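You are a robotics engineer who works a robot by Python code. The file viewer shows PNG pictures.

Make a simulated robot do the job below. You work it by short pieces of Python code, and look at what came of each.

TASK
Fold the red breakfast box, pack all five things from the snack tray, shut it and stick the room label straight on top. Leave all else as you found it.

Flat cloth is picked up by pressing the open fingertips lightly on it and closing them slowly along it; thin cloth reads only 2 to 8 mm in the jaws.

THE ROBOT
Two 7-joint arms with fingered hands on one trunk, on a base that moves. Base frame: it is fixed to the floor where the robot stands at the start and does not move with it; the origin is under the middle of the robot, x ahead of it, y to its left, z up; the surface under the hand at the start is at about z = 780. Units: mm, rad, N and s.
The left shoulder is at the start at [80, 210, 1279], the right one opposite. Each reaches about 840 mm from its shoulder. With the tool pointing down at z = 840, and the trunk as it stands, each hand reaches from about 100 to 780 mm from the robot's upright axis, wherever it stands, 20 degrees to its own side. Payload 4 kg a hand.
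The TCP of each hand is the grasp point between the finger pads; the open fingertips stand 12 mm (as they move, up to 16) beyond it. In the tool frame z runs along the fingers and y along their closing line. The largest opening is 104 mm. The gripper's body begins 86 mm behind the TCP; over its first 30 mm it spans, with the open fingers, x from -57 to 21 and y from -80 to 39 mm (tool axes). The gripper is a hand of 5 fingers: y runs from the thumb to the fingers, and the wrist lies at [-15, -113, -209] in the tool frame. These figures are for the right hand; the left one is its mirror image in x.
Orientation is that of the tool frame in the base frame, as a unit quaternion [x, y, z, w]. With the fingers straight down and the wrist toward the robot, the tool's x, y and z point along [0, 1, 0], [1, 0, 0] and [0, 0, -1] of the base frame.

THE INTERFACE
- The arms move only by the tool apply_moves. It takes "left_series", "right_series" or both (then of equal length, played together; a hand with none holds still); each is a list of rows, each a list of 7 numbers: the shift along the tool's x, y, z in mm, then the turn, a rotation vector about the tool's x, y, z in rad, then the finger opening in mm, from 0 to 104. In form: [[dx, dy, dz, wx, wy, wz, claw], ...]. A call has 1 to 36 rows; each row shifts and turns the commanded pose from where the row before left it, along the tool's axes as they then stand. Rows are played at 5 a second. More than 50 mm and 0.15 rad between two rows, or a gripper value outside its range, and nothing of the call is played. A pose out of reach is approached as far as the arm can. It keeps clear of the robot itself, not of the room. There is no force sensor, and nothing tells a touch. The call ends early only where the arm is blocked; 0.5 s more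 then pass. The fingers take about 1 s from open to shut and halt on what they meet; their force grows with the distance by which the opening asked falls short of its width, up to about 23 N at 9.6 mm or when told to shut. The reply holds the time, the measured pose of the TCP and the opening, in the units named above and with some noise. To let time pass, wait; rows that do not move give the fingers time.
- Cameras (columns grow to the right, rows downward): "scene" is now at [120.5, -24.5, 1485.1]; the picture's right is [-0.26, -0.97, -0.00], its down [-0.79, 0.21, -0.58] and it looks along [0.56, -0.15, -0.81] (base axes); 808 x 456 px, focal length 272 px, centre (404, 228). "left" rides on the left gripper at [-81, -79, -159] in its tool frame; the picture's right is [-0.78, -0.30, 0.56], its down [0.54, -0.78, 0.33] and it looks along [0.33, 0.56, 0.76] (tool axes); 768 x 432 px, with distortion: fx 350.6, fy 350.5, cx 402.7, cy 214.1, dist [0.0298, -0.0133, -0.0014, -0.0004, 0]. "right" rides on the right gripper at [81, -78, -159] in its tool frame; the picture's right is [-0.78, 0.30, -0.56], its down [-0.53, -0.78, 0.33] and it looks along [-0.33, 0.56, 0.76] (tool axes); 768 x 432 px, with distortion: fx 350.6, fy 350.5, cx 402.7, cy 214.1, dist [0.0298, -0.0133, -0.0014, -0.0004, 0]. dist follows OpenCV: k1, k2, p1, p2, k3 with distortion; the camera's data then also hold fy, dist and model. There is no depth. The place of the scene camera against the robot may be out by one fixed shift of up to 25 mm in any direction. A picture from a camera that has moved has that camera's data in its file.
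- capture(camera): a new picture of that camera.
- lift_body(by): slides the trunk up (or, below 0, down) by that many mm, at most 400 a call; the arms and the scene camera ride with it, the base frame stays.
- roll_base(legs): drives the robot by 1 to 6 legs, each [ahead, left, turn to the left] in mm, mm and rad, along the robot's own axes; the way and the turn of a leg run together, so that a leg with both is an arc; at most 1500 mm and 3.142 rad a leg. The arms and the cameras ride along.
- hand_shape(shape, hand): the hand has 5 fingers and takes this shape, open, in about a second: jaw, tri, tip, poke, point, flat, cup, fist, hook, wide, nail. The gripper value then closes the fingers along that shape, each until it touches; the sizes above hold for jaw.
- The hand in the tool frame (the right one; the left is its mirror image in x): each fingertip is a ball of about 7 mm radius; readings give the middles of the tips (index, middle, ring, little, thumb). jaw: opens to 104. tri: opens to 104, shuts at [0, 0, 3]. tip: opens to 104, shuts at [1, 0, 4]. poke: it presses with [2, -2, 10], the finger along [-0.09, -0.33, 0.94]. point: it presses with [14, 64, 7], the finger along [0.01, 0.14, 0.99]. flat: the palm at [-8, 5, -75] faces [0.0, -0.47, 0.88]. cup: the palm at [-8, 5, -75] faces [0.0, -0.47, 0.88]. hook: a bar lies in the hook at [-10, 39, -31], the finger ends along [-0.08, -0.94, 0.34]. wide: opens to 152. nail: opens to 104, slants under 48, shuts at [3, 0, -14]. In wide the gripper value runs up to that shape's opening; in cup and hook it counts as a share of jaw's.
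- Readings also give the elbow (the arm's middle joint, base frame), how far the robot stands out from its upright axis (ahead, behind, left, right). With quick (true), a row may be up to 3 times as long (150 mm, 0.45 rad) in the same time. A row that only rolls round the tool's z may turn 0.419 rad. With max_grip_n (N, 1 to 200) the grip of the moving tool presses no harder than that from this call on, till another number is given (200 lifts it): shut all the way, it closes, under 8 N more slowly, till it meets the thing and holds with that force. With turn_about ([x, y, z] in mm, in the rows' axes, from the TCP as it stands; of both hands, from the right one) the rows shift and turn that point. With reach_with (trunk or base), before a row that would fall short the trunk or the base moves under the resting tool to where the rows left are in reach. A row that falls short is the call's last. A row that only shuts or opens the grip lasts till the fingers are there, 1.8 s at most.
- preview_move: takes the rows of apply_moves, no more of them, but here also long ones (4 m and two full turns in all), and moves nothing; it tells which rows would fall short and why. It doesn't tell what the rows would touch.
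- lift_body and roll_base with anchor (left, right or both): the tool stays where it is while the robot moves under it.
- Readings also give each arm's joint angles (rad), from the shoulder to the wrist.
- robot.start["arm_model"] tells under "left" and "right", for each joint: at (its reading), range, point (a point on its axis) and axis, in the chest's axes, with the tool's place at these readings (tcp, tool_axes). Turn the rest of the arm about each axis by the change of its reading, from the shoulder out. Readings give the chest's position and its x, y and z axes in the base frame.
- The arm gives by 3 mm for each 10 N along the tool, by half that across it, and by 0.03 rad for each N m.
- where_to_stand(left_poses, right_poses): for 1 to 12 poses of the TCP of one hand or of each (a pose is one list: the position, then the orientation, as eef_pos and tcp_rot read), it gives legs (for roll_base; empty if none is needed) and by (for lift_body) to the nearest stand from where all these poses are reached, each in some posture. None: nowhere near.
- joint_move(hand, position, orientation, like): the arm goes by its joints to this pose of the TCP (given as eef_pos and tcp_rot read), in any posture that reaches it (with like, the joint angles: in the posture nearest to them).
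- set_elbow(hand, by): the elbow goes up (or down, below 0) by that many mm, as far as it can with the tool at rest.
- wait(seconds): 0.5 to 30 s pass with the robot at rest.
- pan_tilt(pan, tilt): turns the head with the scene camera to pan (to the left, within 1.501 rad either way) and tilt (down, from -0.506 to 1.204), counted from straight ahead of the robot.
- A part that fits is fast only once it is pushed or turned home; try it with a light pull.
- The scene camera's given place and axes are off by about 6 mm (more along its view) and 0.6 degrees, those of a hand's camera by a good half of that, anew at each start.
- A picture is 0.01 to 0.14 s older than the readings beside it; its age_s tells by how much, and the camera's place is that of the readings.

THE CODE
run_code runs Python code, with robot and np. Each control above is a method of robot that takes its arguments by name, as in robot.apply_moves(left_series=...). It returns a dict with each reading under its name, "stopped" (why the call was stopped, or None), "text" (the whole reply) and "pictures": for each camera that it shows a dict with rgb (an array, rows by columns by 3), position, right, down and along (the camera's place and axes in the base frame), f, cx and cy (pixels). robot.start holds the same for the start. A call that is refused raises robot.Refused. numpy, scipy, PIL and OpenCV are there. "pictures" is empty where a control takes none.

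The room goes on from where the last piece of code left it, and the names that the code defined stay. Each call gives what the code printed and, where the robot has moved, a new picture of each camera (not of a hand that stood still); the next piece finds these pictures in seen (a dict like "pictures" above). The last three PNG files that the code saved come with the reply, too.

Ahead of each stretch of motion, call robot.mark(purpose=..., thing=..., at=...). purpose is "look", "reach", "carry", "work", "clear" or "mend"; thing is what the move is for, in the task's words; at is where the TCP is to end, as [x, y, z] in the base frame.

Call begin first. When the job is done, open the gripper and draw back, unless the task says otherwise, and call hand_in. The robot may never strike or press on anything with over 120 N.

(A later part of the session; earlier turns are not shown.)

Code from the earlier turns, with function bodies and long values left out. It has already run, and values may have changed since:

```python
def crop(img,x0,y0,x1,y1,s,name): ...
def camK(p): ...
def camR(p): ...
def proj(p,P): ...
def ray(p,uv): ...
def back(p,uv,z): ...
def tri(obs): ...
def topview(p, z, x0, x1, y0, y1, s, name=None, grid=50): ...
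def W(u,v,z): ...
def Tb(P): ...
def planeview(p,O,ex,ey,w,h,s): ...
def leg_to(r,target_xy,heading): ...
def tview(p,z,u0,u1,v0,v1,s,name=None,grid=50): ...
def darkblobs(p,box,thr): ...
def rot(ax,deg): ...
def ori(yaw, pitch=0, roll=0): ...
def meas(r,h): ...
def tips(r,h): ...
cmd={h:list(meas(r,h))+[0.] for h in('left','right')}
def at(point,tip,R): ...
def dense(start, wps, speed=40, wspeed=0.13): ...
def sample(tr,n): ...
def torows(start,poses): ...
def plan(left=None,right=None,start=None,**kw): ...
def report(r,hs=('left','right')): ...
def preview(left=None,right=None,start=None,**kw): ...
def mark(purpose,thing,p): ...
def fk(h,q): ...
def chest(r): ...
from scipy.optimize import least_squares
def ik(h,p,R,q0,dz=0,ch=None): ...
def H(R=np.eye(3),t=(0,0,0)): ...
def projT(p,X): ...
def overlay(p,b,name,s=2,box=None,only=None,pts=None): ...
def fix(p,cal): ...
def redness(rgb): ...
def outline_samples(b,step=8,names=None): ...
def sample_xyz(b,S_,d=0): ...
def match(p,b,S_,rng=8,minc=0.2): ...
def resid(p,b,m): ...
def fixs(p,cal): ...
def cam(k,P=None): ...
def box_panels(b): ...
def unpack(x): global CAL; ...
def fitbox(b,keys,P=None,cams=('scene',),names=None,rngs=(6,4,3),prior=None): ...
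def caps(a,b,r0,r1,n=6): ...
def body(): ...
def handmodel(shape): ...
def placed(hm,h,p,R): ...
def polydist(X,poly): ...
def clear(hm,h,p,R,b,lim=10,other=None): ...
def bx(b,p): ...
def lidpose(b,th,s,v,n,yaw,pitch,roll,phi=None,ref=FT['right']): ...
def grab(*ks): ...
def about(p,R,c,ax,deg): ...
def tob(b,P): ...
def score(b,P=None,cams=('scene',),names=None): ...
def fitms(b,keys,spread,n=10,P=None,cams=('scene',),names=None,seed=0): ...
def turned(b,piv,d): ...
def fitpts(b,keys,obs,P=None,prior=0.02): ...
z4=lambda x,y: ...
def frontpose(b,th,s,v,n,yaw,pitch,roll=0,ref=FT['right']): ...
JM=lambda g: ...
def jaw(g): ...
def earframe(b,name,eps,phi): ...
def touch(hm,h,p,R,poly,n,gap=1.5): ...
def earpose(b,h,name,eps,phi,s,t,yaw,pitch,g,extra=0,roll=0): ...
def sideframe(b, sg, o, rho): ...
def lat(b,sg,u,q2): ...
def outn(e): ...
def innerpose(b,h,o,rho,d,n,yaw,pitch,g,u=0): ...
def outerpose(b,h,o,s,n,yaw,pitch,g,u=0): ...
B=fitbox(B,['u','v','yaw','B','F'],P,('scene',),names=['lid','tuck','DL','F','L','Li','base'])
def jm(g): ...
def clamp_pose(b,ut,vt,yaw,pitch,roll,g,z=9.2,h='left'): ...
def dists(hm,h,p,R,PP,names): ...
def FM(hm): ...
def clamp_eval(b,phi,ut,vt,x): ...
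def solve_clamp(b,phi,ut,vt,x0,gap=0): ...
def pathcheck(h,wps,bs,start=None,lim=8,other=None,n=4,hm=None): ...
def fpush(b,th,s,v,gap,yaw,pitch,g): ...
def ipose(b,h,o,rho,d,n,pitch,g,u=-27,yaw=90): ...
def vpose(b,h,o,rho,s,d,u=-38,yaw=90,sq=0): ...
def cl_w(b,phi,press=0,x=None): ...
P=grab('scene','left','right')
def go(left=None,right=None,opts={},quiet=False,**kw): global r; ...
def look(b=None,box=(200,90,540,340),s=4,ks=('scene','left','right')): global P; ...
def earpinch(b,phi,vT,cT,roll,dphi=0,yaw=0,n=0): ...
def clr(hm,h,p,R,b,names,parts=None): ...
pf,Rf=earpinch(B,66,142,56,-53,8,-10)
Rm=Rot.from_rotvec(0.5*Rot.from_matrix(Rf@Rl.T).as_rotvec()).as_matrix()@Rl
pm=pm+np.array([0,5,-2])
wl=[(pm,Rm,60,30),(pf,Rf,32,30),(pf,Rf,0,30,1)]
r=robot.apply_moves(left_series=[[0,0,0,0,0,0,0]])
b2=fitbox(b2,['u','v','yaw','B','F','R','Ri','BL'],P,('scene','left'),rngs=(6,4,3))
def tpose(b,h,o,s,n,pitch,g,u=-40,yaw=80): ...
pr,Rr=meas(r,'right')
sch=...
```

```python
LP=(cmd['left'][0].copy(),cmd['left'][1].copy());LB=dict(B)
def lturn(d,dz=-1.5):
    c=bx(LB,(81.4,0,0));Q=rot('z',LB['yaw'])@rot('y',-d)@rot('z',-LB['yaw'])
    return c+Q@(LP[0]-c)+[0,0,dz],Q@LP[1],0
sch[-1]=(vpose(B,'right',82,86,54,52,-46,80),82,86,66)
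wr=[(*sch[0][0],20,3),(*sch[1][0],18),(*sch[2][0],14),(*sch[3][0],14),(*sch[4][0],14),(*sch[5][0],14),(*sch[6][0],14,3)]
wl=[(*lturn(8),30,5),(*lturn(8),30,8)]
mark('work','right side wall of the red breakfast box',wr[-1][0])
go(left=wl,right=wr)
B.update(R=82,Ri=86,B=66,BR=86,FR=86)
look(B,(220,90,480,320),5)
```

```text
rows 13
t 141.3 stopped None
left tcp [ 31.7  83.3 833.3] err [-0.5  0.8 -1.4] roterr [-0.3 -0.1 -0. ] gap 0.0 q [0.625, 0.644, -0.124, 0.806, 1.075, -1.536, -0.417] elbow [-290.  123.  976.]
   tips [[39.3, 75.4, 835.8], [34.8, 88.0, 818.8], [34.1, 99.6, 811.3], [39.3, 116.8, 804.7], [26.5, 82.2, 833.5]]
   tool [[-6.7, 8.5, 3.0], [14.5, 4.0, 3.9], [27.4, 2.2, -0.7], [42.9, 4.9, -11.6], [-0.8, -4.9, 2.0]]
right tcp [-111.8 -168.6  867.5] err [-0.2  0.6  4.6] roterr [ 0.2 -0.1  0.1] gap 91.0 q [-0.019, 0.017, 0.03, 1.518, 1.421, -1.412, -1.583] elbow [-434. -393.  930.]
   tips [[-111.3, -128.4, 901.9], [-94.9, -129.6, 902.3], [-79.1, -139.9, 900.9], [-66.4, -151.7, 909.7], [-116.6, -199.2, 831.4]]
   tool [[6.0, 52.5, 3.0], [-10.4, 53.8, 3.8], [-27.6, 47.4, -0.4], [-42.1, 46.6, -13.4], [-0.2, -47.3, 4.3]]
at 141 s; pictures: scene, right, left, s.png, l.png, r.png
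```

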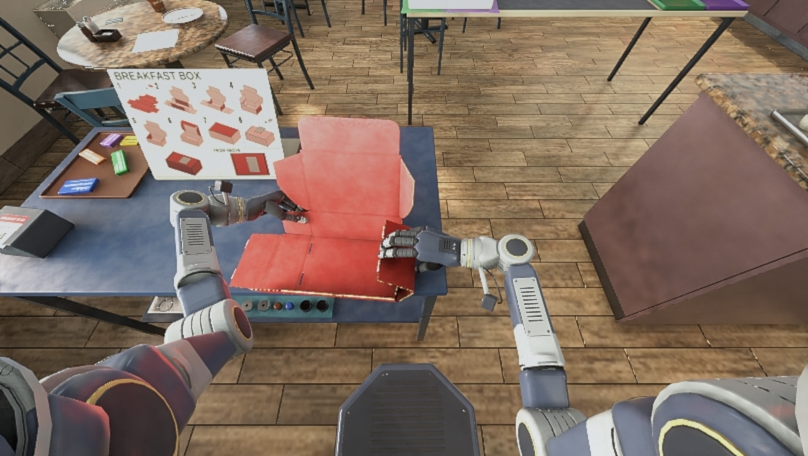

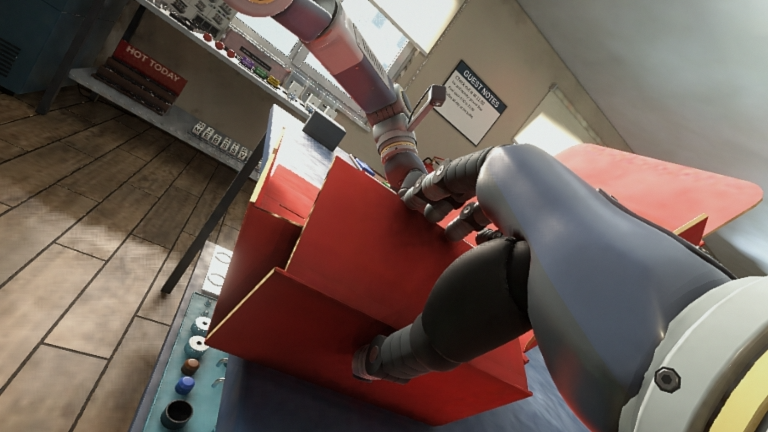

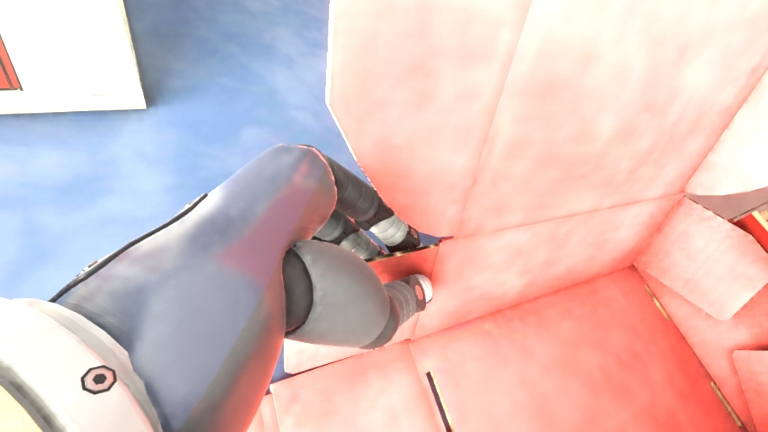

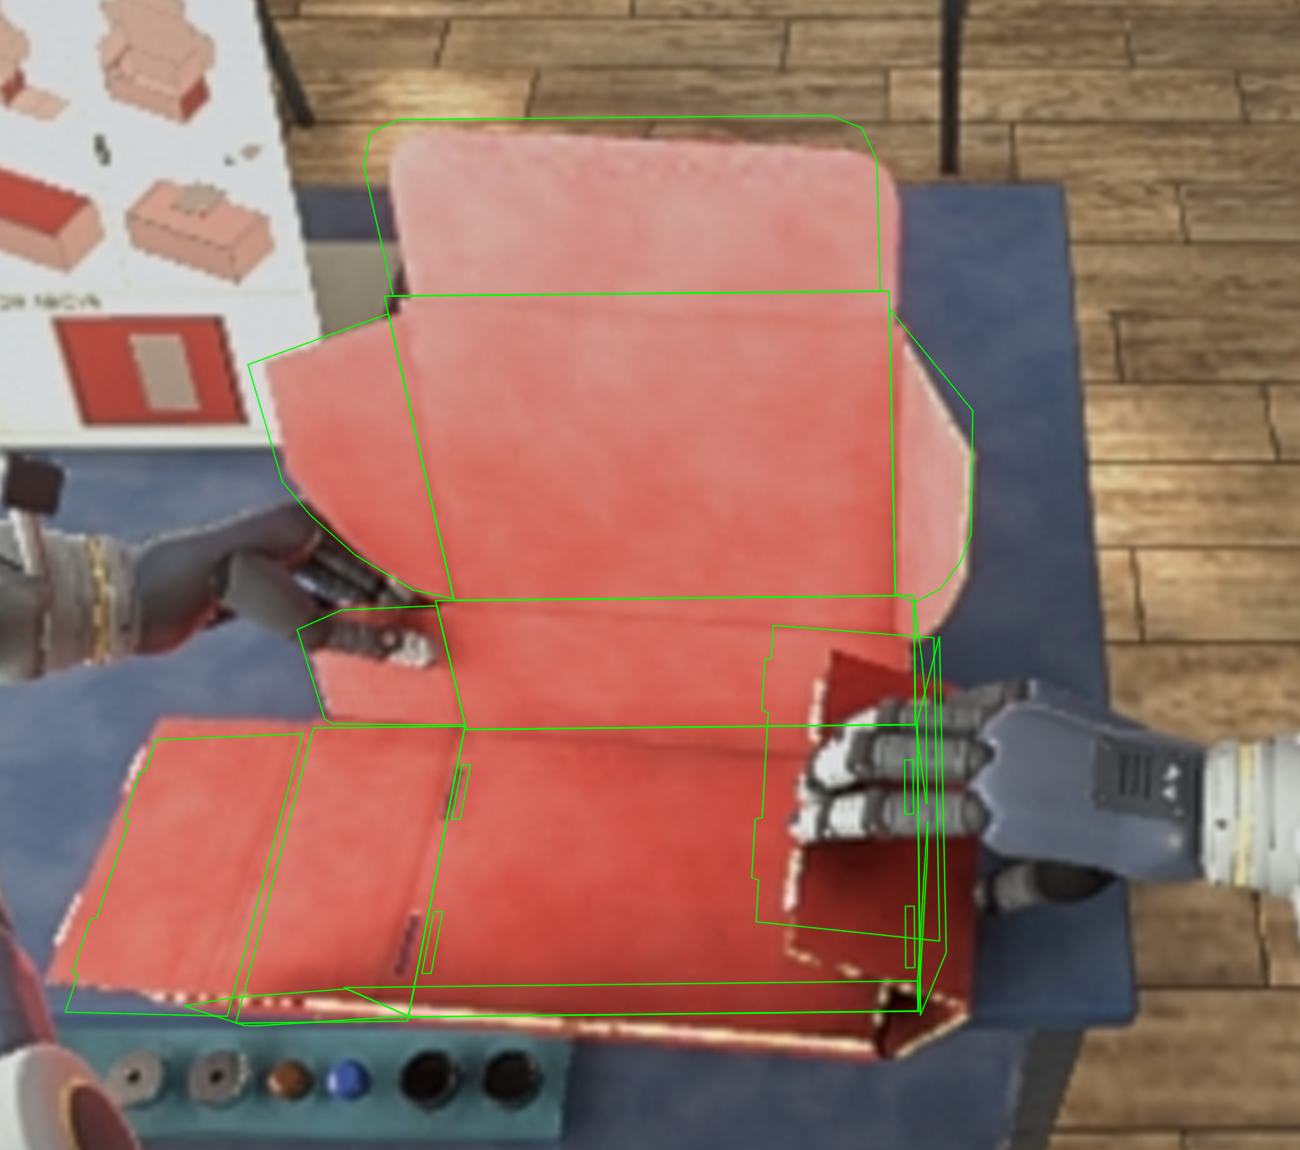

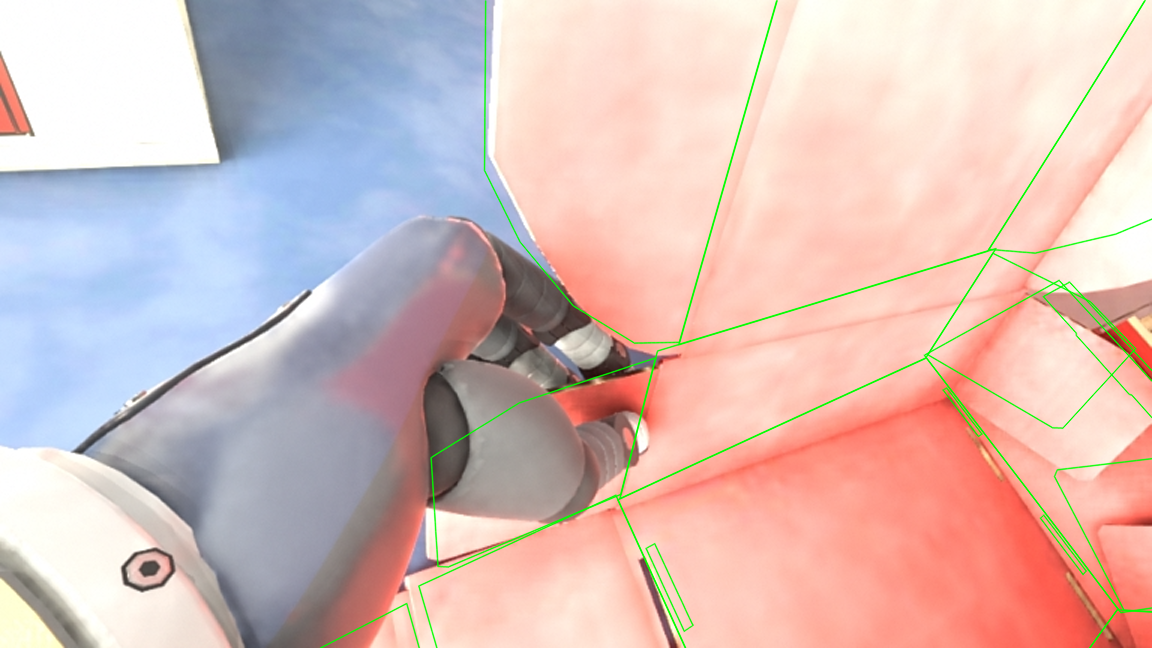

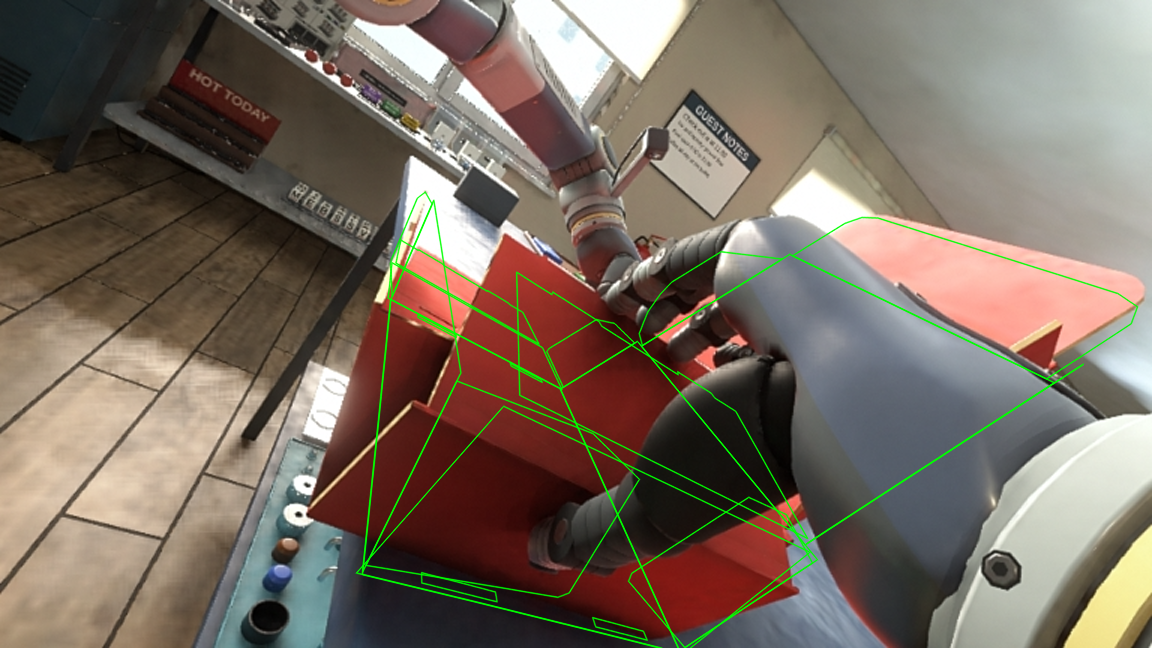

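```python
b2=dict(B,u=-85,v=-48,yaw=-5,B=64,R=62,Ri=85,BL=0)
b2=fitbox(b2,['u','v','yaw','B'],P,('scene',),names=['lid','tuck','DL','L','Li','base'],rngs=(8,5,3))
b2=fitbox(b2,['u','v','yaw','B','pitch','roll','BL'],P,('scene','left'),names=['lid','tuck','DL','L','Li','base','BL','B','slot0','slot1'],rngs=(6,4,3))
b2=fitpts(b2,['R','Ri'],[('right','R',1,(412/1.5,402/1.5)),('right','Ri',10,(503/1.5,234/1.5)),('scene','Ri',10,(220+790/5,90+952/5)),('scene','Ri',1,(220+833/5,90+652/5))],P)
overlay(cam('scene',P),b2,'s.png',6,box=(300,180,470,320))
overlay(cam('left',P),b2,'l.png',1.5);overlay(cam('right',P),b2,'r.png',1.5)
print(tob(b2,tips(r,'left')).round(1));print(tob(b2,tips(r,'right')).round(1));print(tob(b2,box_panels(b2)['Ri']).round(),tob(b2,box_panels(b2)['R']).round())
```

```text
{'u': -85.9, 'v': -44.9, 'yaw': -5.2, 'B': 66.8} [(105, np.float64(0.51))]
{'u': -84.2, 'v': -43.4, 'yaw': -4.6, 'B': 67.1, 'pitch': 0.5, 'roll': 0.2, 'BL': -1.0} [(124, np.float64(0.65)), (39, np.float64(0.88))]
{'R': 163.9, 'Ri': -11.8} [-28.5 -28.5  80.8  97.1 -37.9 -52.8 -60.5  64.9]
[[113.6 128.3  54.5]
 [108.  140.6  37.5]
 [106.4 152.   30. ]
 [110.2 169.6  23.4]
 [100.3 134.   52.2]]
[[ -20.2  -86.9  120.6]
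 [  -3.7  -86.8  121. ]
 [  12.8  -95.7  119.6]
 [  26.4 -106.6  128.4]
 [ -19.8 -157.9   50.1]]
[[-80. -40.  26.]
 [-76.  30.  63.]
 [-57.  30.  63.]
 [-56.  33.  64.]
 [-28.  33.  64.]
 [-27.  30.  63.]
 [ 28.  30.  62.]
 [ 29.  33.  64.]
 [ 57.  33.  63.]
 [ 58.  30.  62.]
 [ 77.  30.  62.]
 [ 80. -40.  24.]] [[ -83. -125.    0.]
 [ -83.  -45.   24.]
 [  84.  -45.   22.]
 [  83. -125.   -1.]]
at 141 s; pictures: s.png, l.png, r.png
```

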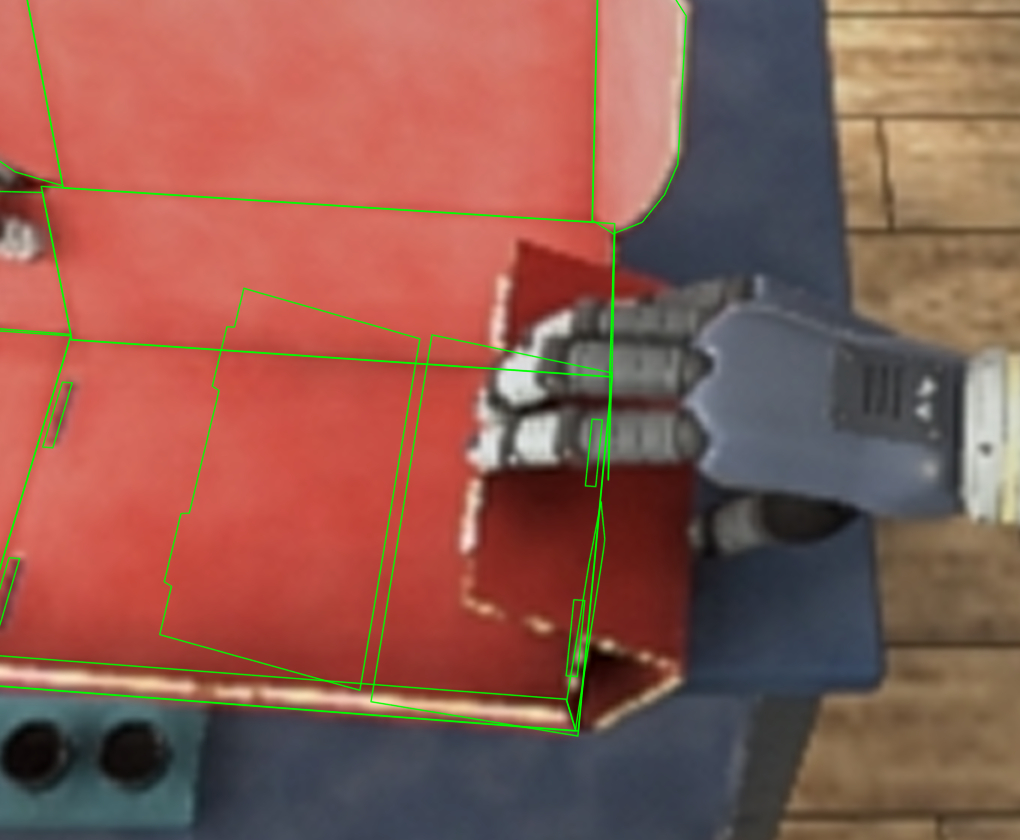

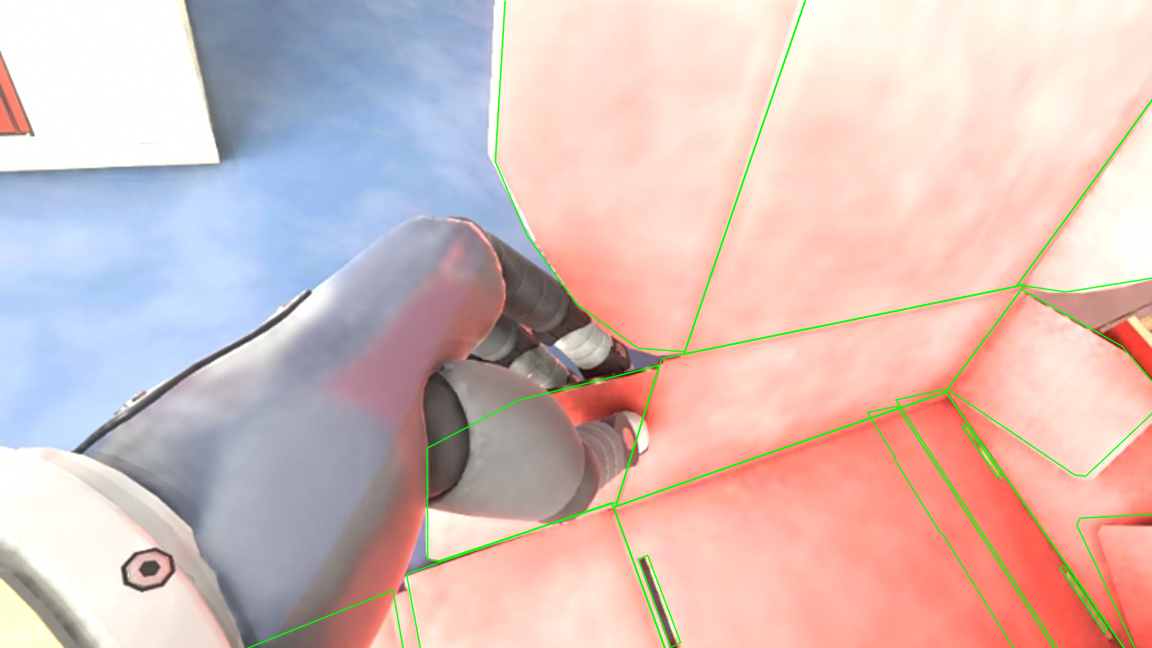

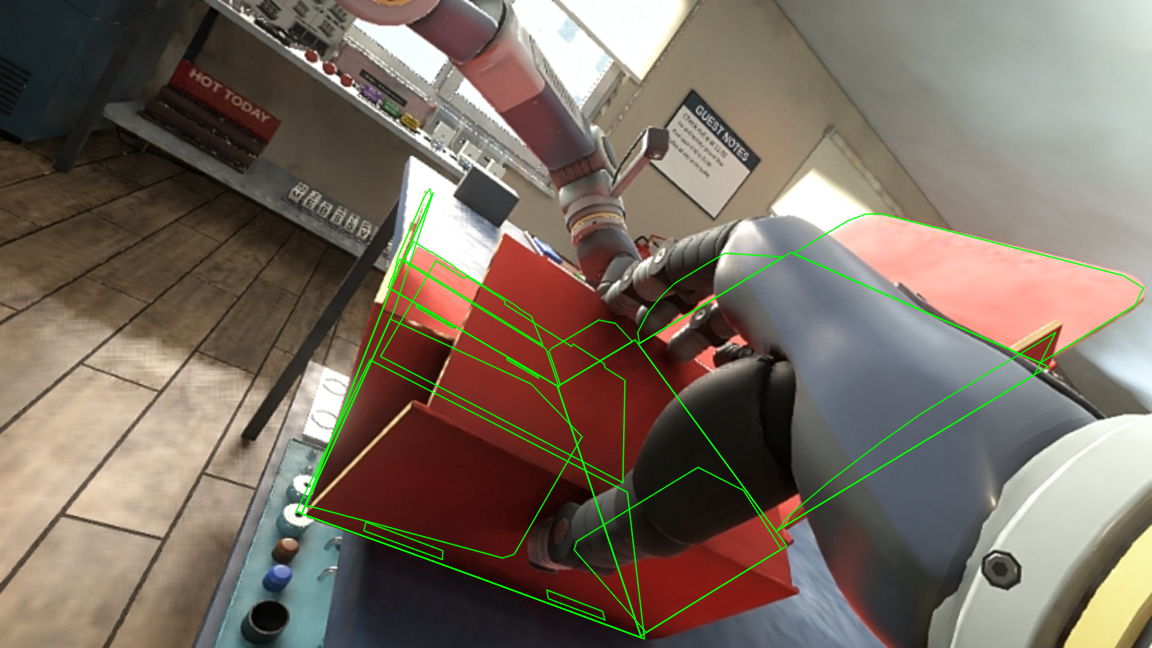

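```python
b2.update(R=62,Ri=85,pitch=0,roll=0)
b2=fitpts(b2,['R','Ri'],[('right','R',1,(412/1.5,402/1.5)),('right','Ri',1,(503/1.5,234/1.5)),('scene','Ri',1,(220+790/5,90+952/5)),('scene','Ri',10,(220+833/5,90+652/5))],P)
overlay(cam('scene',P),b2,'s.png',6,box=(300,180,470,320))
overlay(cam('right',P),b2,'r.png',1.5)
crop(P['right']['rgb'],200,150,480,380,5,'r2.png')
print(tob(b2,box_panels(b2)['Ri']).round(),tob(b2,box_panels(b2)['R']).round())
```

```text
{'R': 63.8, 'Ri': 88.9} [-5.  -0.8 -3.  -2.7 -0.9  0.2 -1.  -1.8]
[[ -80. -160.   80.]
 [ -77.  -89.  116.]
 [ -58.  -89.  116.]
 [ -57.  -86.  118.]
 [ -28.  -86.  118.]
 [ -27.  -89.  116.]
 [  27.  -89.  116.]
 [  28.  -86.  118.]
 [  57.  -86.  118.]
 [  58.  -89.  116.]
 [  77.  -89.  116.]
 [  80. -160.   80.]] [[ -83. -125.    0.]
 [ -83. -162.   75.]
 [  83. -162.   75.]
 [  83. -125.    0.]]
at 141 s; pictures: s.png, r.png, r2.png
```

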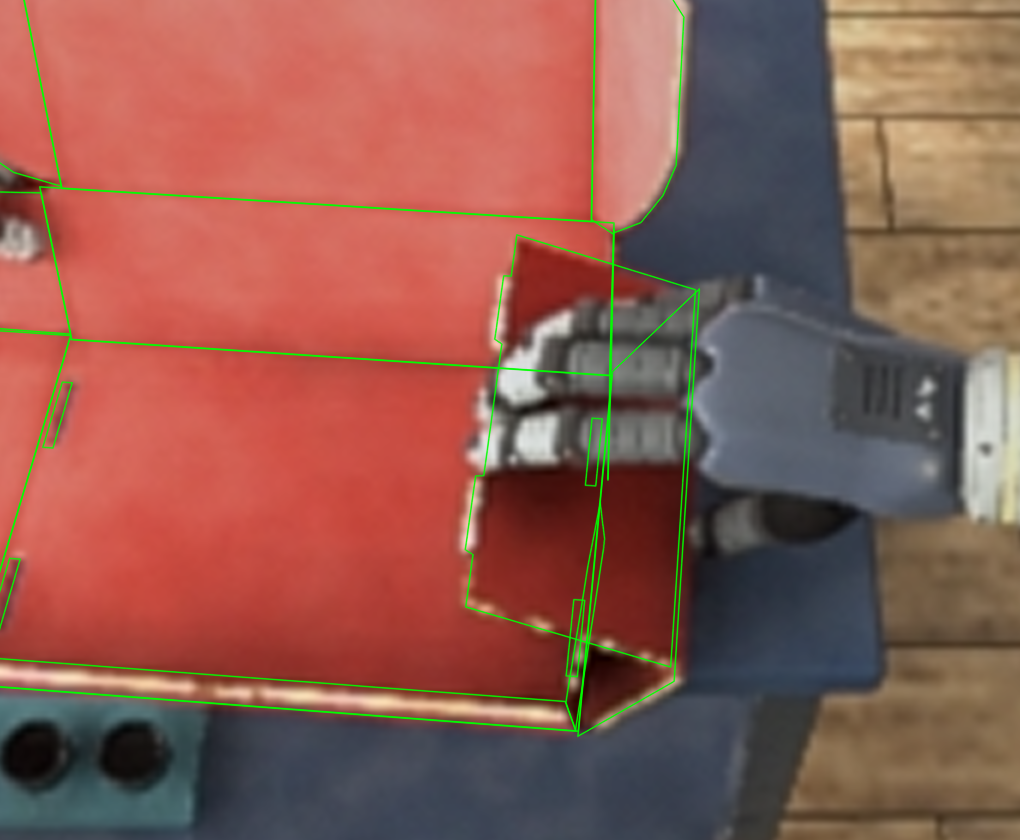

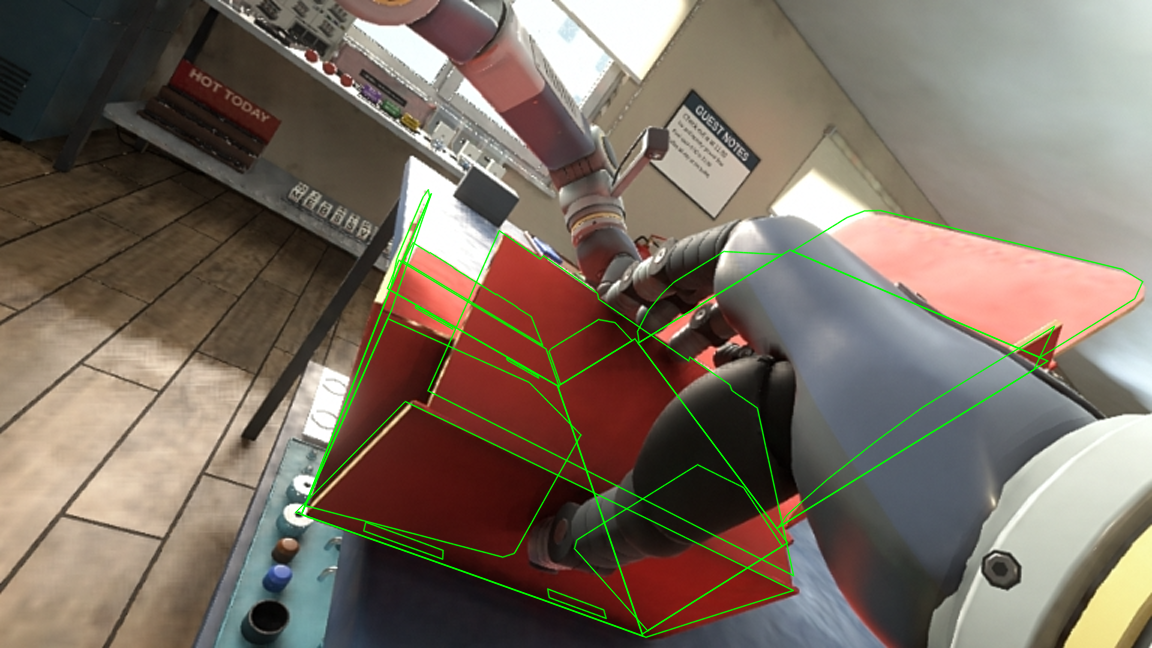

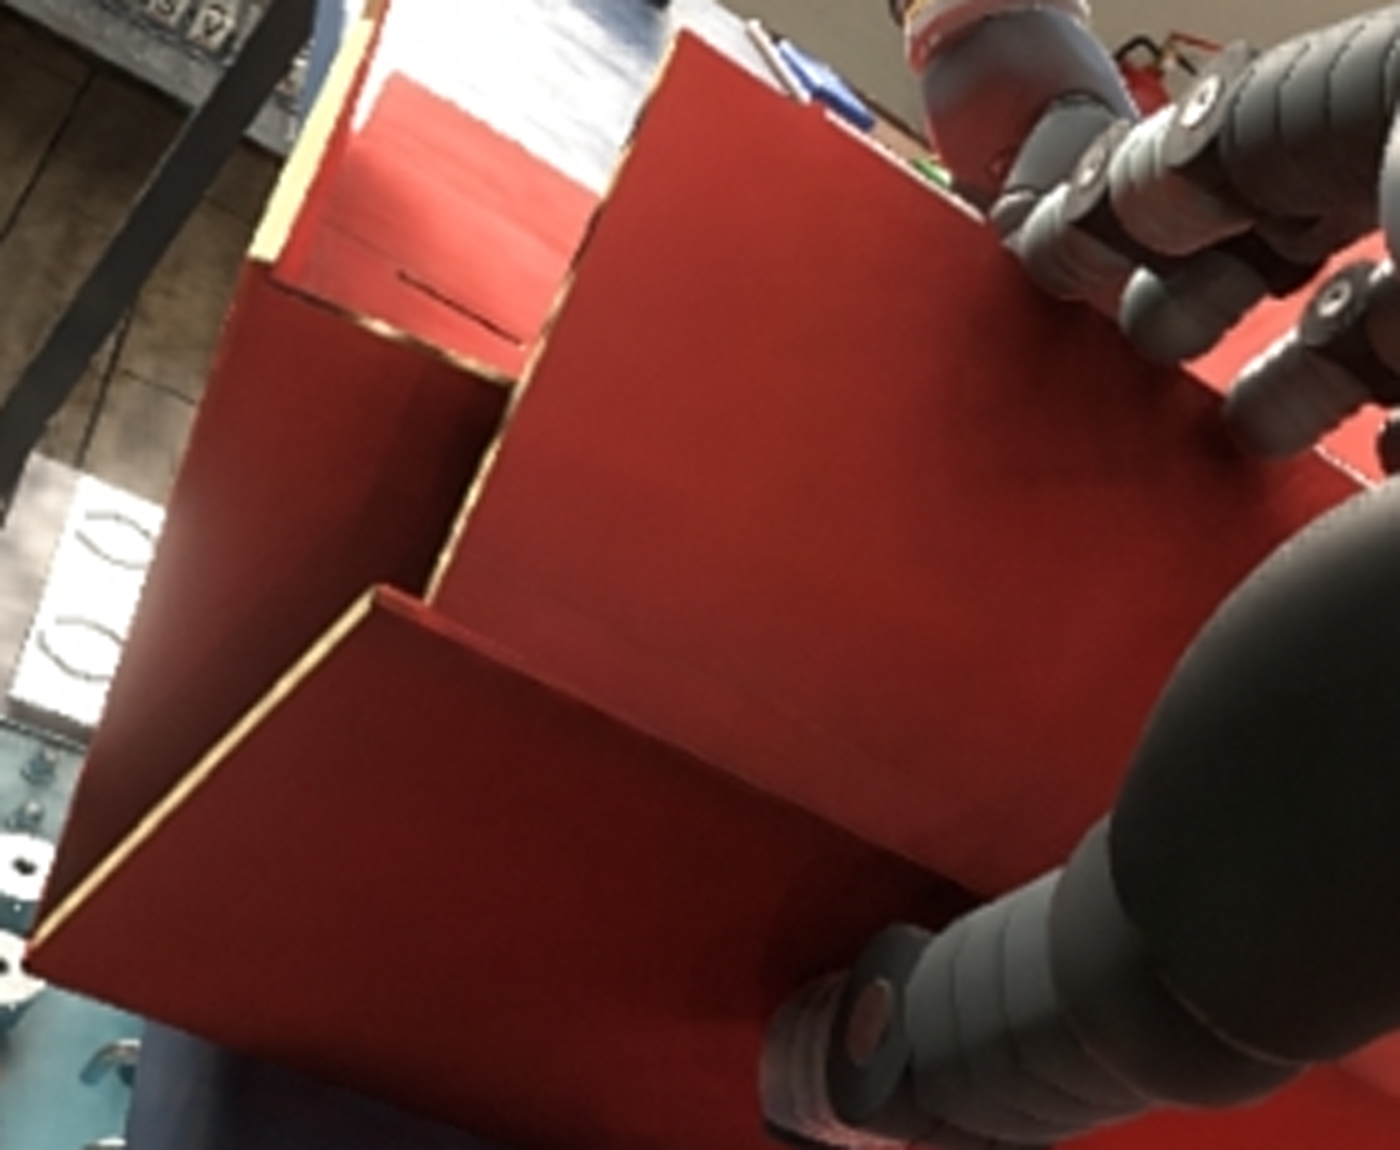

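```python
x=robot.capture(camera='left');print(x['text'])
crop(x['pictures']['left']['rgb'],600,130,768,432,4,'l.png')
```

```text
taken
at 141 s; pictures: l.png
```

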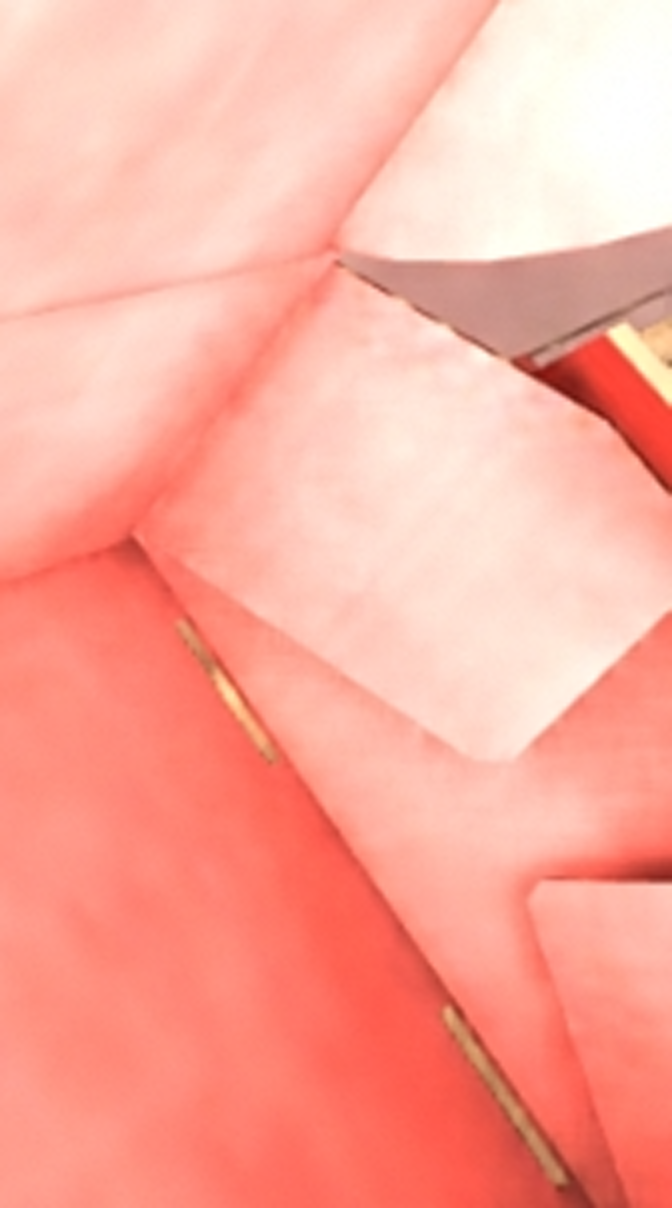

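```python
B.update(b2);B.update(F=80,FR=86,BR=86,pitch=0,roll=0)
def Rv(b,h,yaw,pitch,lean):
    sg=-1 if h=='right' else 1
    return rot('z',b['yaw'])@rot('y',-lean)@ori(-sg*yaw,pitch)
def tpose(b,h,o,s,n,pitch,g,u=-40,yaw=80,lean=0):
    sg=-1 if h=='right' else 1;_,h2,e,ei=sideframe(b,sg,o,0);R=Rv(b,h,yaw,pitch,lean)
    return at(lat(b,sg,u,e*s+outn(e)*n),jaw(g)[4],R),R,g
def vpose(b,h,o,rho,s,d,u=-38,yaw=90,lean=0,sq=0):
    sg=-1 if h=='right' else 1;_,h2,e,ei=sideframe(b,sg,o,rho);F_=h2+ei*d+outn(ei)*8.5
    def f(x):
        p,R,g=tpose(b,h,o,s,9,x[0],x[1],u,yaw,lean);t=tob(b,p+R@(jaw(g)[0]*[-sg,1,1]))
        return np.array([sg*t[1]-124.8,t[2]])-F_
    x=least_squares(f,[30,40]).x;p,R,g=tpose(b,h,o,s,9,x[0],x[1],u,yaw,lean)
    return p,R,max(g-sq,0)
def pit(b,R): z=rot('z',-b['yaw'])@R[:,2];return np.degrees(np.arctan2(abs(z[1]),-z[2]))
pr,Rr=meas(r,'right');print(tob(B,tips(r,'right')[4]),pit(B,Rr),(rot('z',-B['yaw'])@Rr).round(2))
U0=-22
sch=[(tpose(B,'right',64,59,9,48,104,U0,85,0),64,74,67),
     (tpose(B,'right',75,57,9,58,104,U0,84,5),75,74,67),
     (tpose(B,'right',86,55,9,62,84,U0,82,10),86,74,67),
     (tpose(B,'right',86,55,9,58,58,U0,82,14),86,76,67),
     (vpose(B,'right',86,86,54,40,U0,82,16),86,86,70),
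     (vpose(B,'right',87,96,53,42,U0,83,18),87,96,80),
     (vpose(B,'right',88,112,51,44,U0,85,20),88,112,87),
     (vpose(B,'right',89,135,49,45,U0,87,20),89,135,87),
     (vpose(B,'right',90,157,47,45,U0,90,20),90,157,87),
     (vpose(B,'right',90,176,44,44,U0,90,20),90,176,87)]
pathcheck('right',[s[0] for s in sch],[dict(B,R=s[1],Ri=s[2],B=s[3]) for s in sch],start=[pr,Rr,91],lim=14,n=1)
print([round(pit(B,s[0][1])) for s in sch])
```

```text
[ -19.762129   -157.85018966   50.14055133] 44.09779068815354 [[-1.    0.06  0.06]
 [ 0.08  0.71  0.69]
 [-0.    0.7  -0.72]]
0 [-112. -162.  876.] 104 ['thumb/R 0', 'little/Ri 7'] ik 0.0 [-0.02  0.02  0.03  1.5   1.49 -1.4  -1.61]
1 [-117. -159.  886.] 104 ['thumb/FR 11', 'thumb/R 0'] ik 0.0 [-0.02 -0.02  0.03  1.42  1.7  -1.42 -1.84]
2 [-120. -157.  881.] 84 ['thumb/FR 0', 'thumb/R 0'] ik 0.0 [-0.02 -0.04  0.02  1.36  1.8  -1.43 -2.03]
3 [-121. -161.  868.] 58 ['thumb/FR 0', 'thumb/R 0', 'index/Ri 8'] ik 0.0 [-0.02 -0.05  0.03  1.38  1.74 -1.42 -2.08]
4 [-120. -156.  862.] 54 ['thumb/FR 0', 'thumb/R 0', 'index/Ri 0'] ik 0.0 [-0.04 -0.1   0.    1.55  1.54 -1.28 -1.96]
5 [-120. -153.  857.] 53 ['thumb/FR -1', 'thumb/R 0', 'index/Ri 0'] ik 0.0 [-0.07 -0.11 -0.02  1.63  1.39 -1.21 -1.87]
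6 [-119. -150.  850.] 49 ['thumb/FR -1', 'thumb/R 1', 'index/Ri 1'] ik 0.0 [-0.11 -0.11 -0.06  1.73  1.16 -1.14 -1.72]
7 [-117. -151.  840.] 38 ['thumb/FR -2', 'thumb/R 1', 'index/Ri 1'] ik 0.0 [-0.18 -0.07 -0.14  1.81  0.78 -1.12 -1.42]
8 [-117. -155.  832.] 24 ['thumb/FR -3', 'thumb/R 0', 'index/Ri 0'] ik 0.0 [-0.24  0.01 -0.21  1.83  0.48 -1.21 -1.19]
9 [-117. -162.  828.] 11 ['thumb/FR -3', 'thumb/R 1', 'index/Ri 1'] ik 0.0 [-0.27  0.03 -0.23  1.83  0.36 -1.25 -1.1 ]
[48, 58, 63, 60, 49, 42, 32, 17, 4, 2]
at 141 s; pictures: none, as the robot has not moved
```

```python
wr=[(*sch[0][0],20,2.5),(*sch[1][0],14,2),(*sch[2][0],14,2.5),(*sch[3][0],14,3),(*sch[4][0],10,3)]
mark('mend','right inner wall of the red breakfast box',wr[-1][0])
go(right=wr)
B.update(R=86,Ri=86,BR=88,FR=88)
look(B,(220,90,480,320),5)
```

```text
rows 13
t 144.5 stopped None
right tcp [-121.2 -155.2  864.6] err [-1.3  1.2  3.1] roterr [0.2 0.  0. ] gap 87.5 q [-0.045, -0.108, 0.003, 1.564, 1.539, -1.276, -1.948] elbow [-471. -397.  933.]
   tips [[-127.6, -115.3, 899.9], [-112.4, -119.7, 902.1], [-97.5, -127.7, 907.5], [-88.9, -141.1, 920.6], [-118.3, -178.9, 832.4]]
   tool [[5.0, 53.3, 3.5], [-10.8, 51.1, 4.2], [-27.9, 48.8, 0.3], [-42.4, 48.7, -14.3], [0.9, -39.8, 4.8]]
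at 145 s; pictures: scene, right, s.png, l.png, r.png
```

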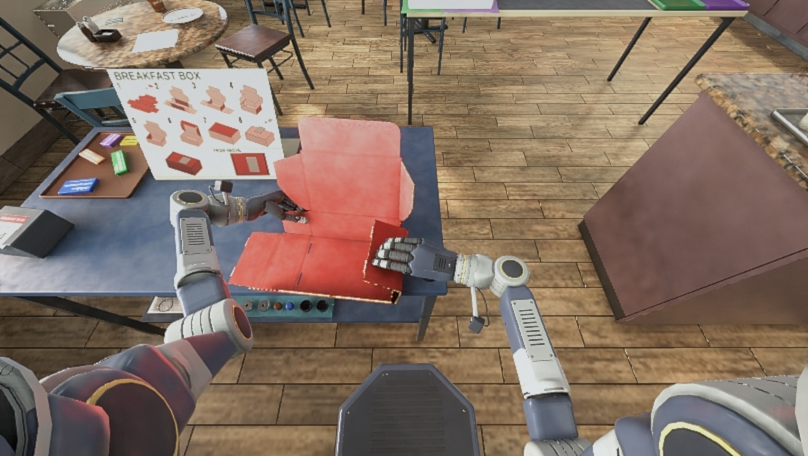

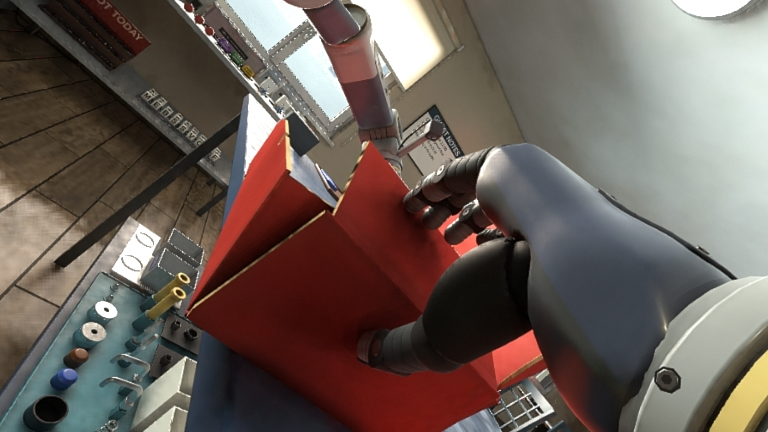

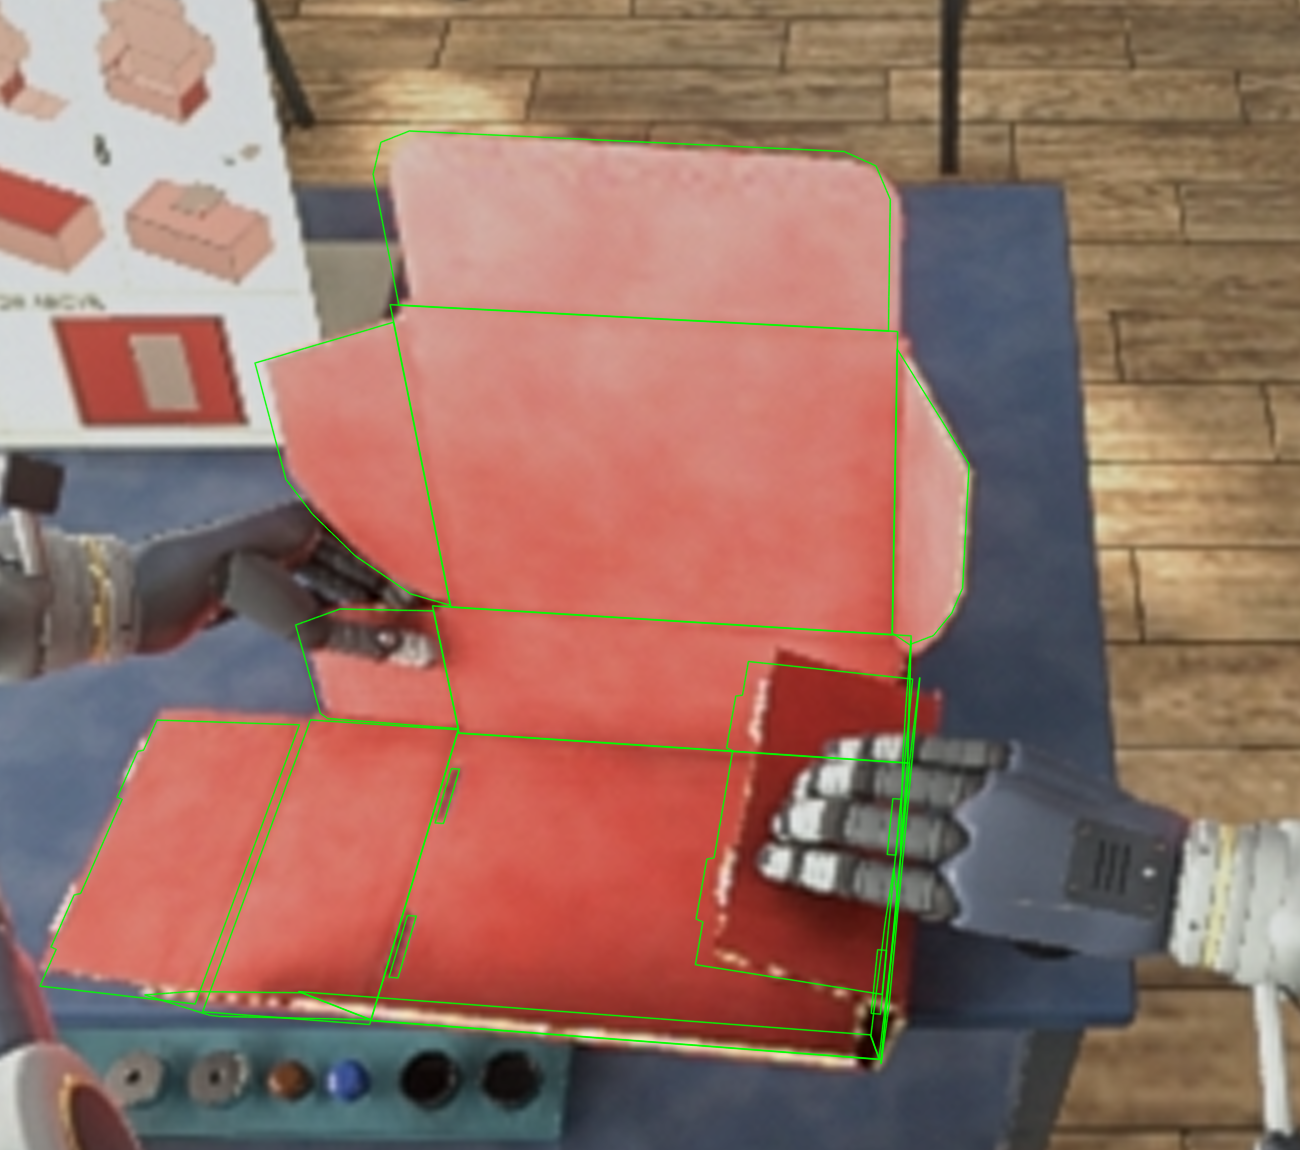

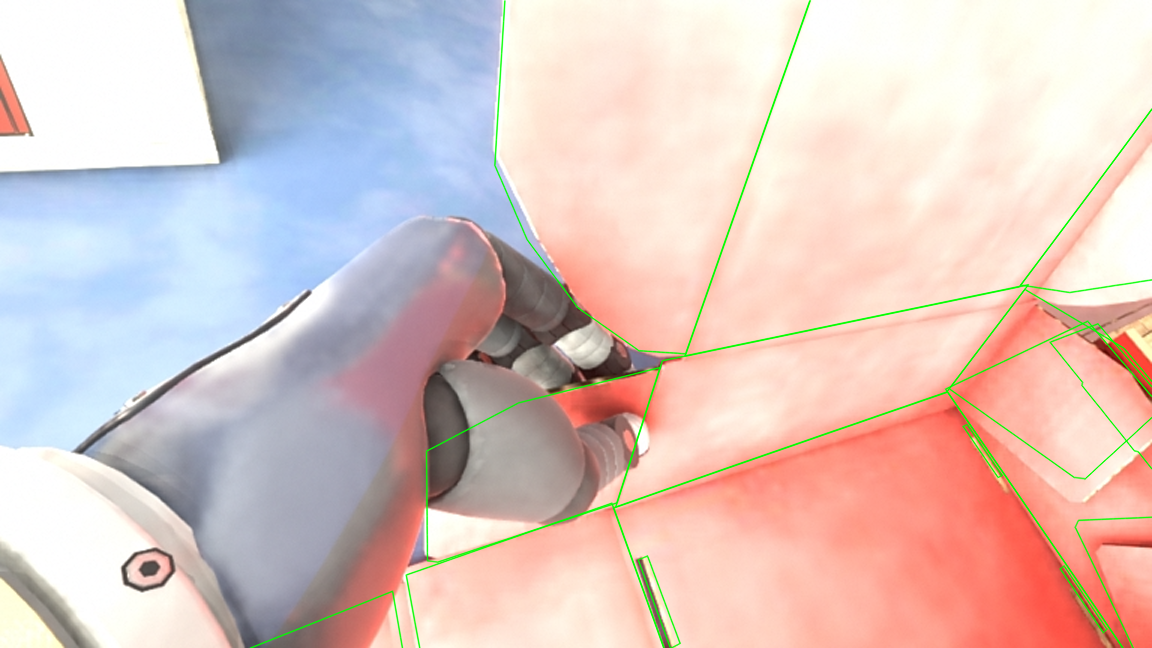

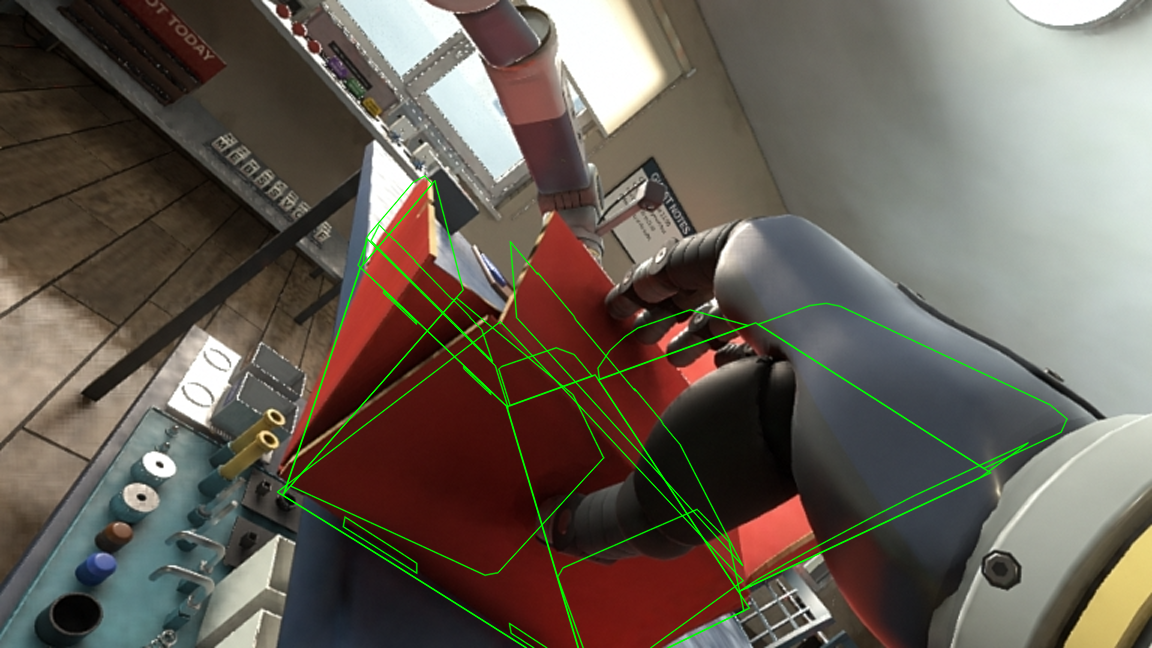

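```python
b2=dict(B,u=-88,v=-43,yaw=-6,R=80,Ri=72,F=74)
b2=fitbox(b2,['u','v','yaw','B'],P,('scene','left'),names=['lid','tuck','DL','L','Li','base','BL','B','slot0','slot1'],rngs=(6,4,3))
b2=fitpts(b2,['R','Ri','F'],[('right','R',1,(488/1.5,317/1.5)),('right','R',0,(283/1.5,472/1.5)),('right','Ri',1,(552/1.5,212/1.5)),('right','F',1,(434/1.5,258/1.5)) ,('scene','Ri',1,(220+717/5,90+955/5)),('scene','Ri',10,(220+779/5,90+652/5))][:3]+[('scene','Ri',1,(220+717/5,90+955/5)),('scene','Ri',10,(220+779/5,90+652/5))],P)
print(tob(b2,box_panels(b2)['F']).round())
overlay(cam('right',P),b2,'r.png',3,box=(160,80,560,430))
overlay(cam('left',P),b2,'l.png',4,box=(580,130,768,432))
overlay(cam('scene',P),b2,'s.png',6,box=(300,180,470,320))
```

```text
{'u': -86.2, 'v': -40.9, 'yaw': -5.9, 'B': 67.9} [(143, np.float64(0.94)), (52, np.float64(1.32))]
{'R': 78.8, 'Ri': 76.6, 'F': 74.0} [ -1.2   1.2 -11.6   0.8  -1.5  -2.    0.   -0.2  -0.6  -1.9]
[[ -81.  124.    0.]
 [-104.  124.   79.]
 [-104. -124.   79.]
 [ -81. -124.    0.]]
at 145 s; pictures: r.png, l.png, s.png
```

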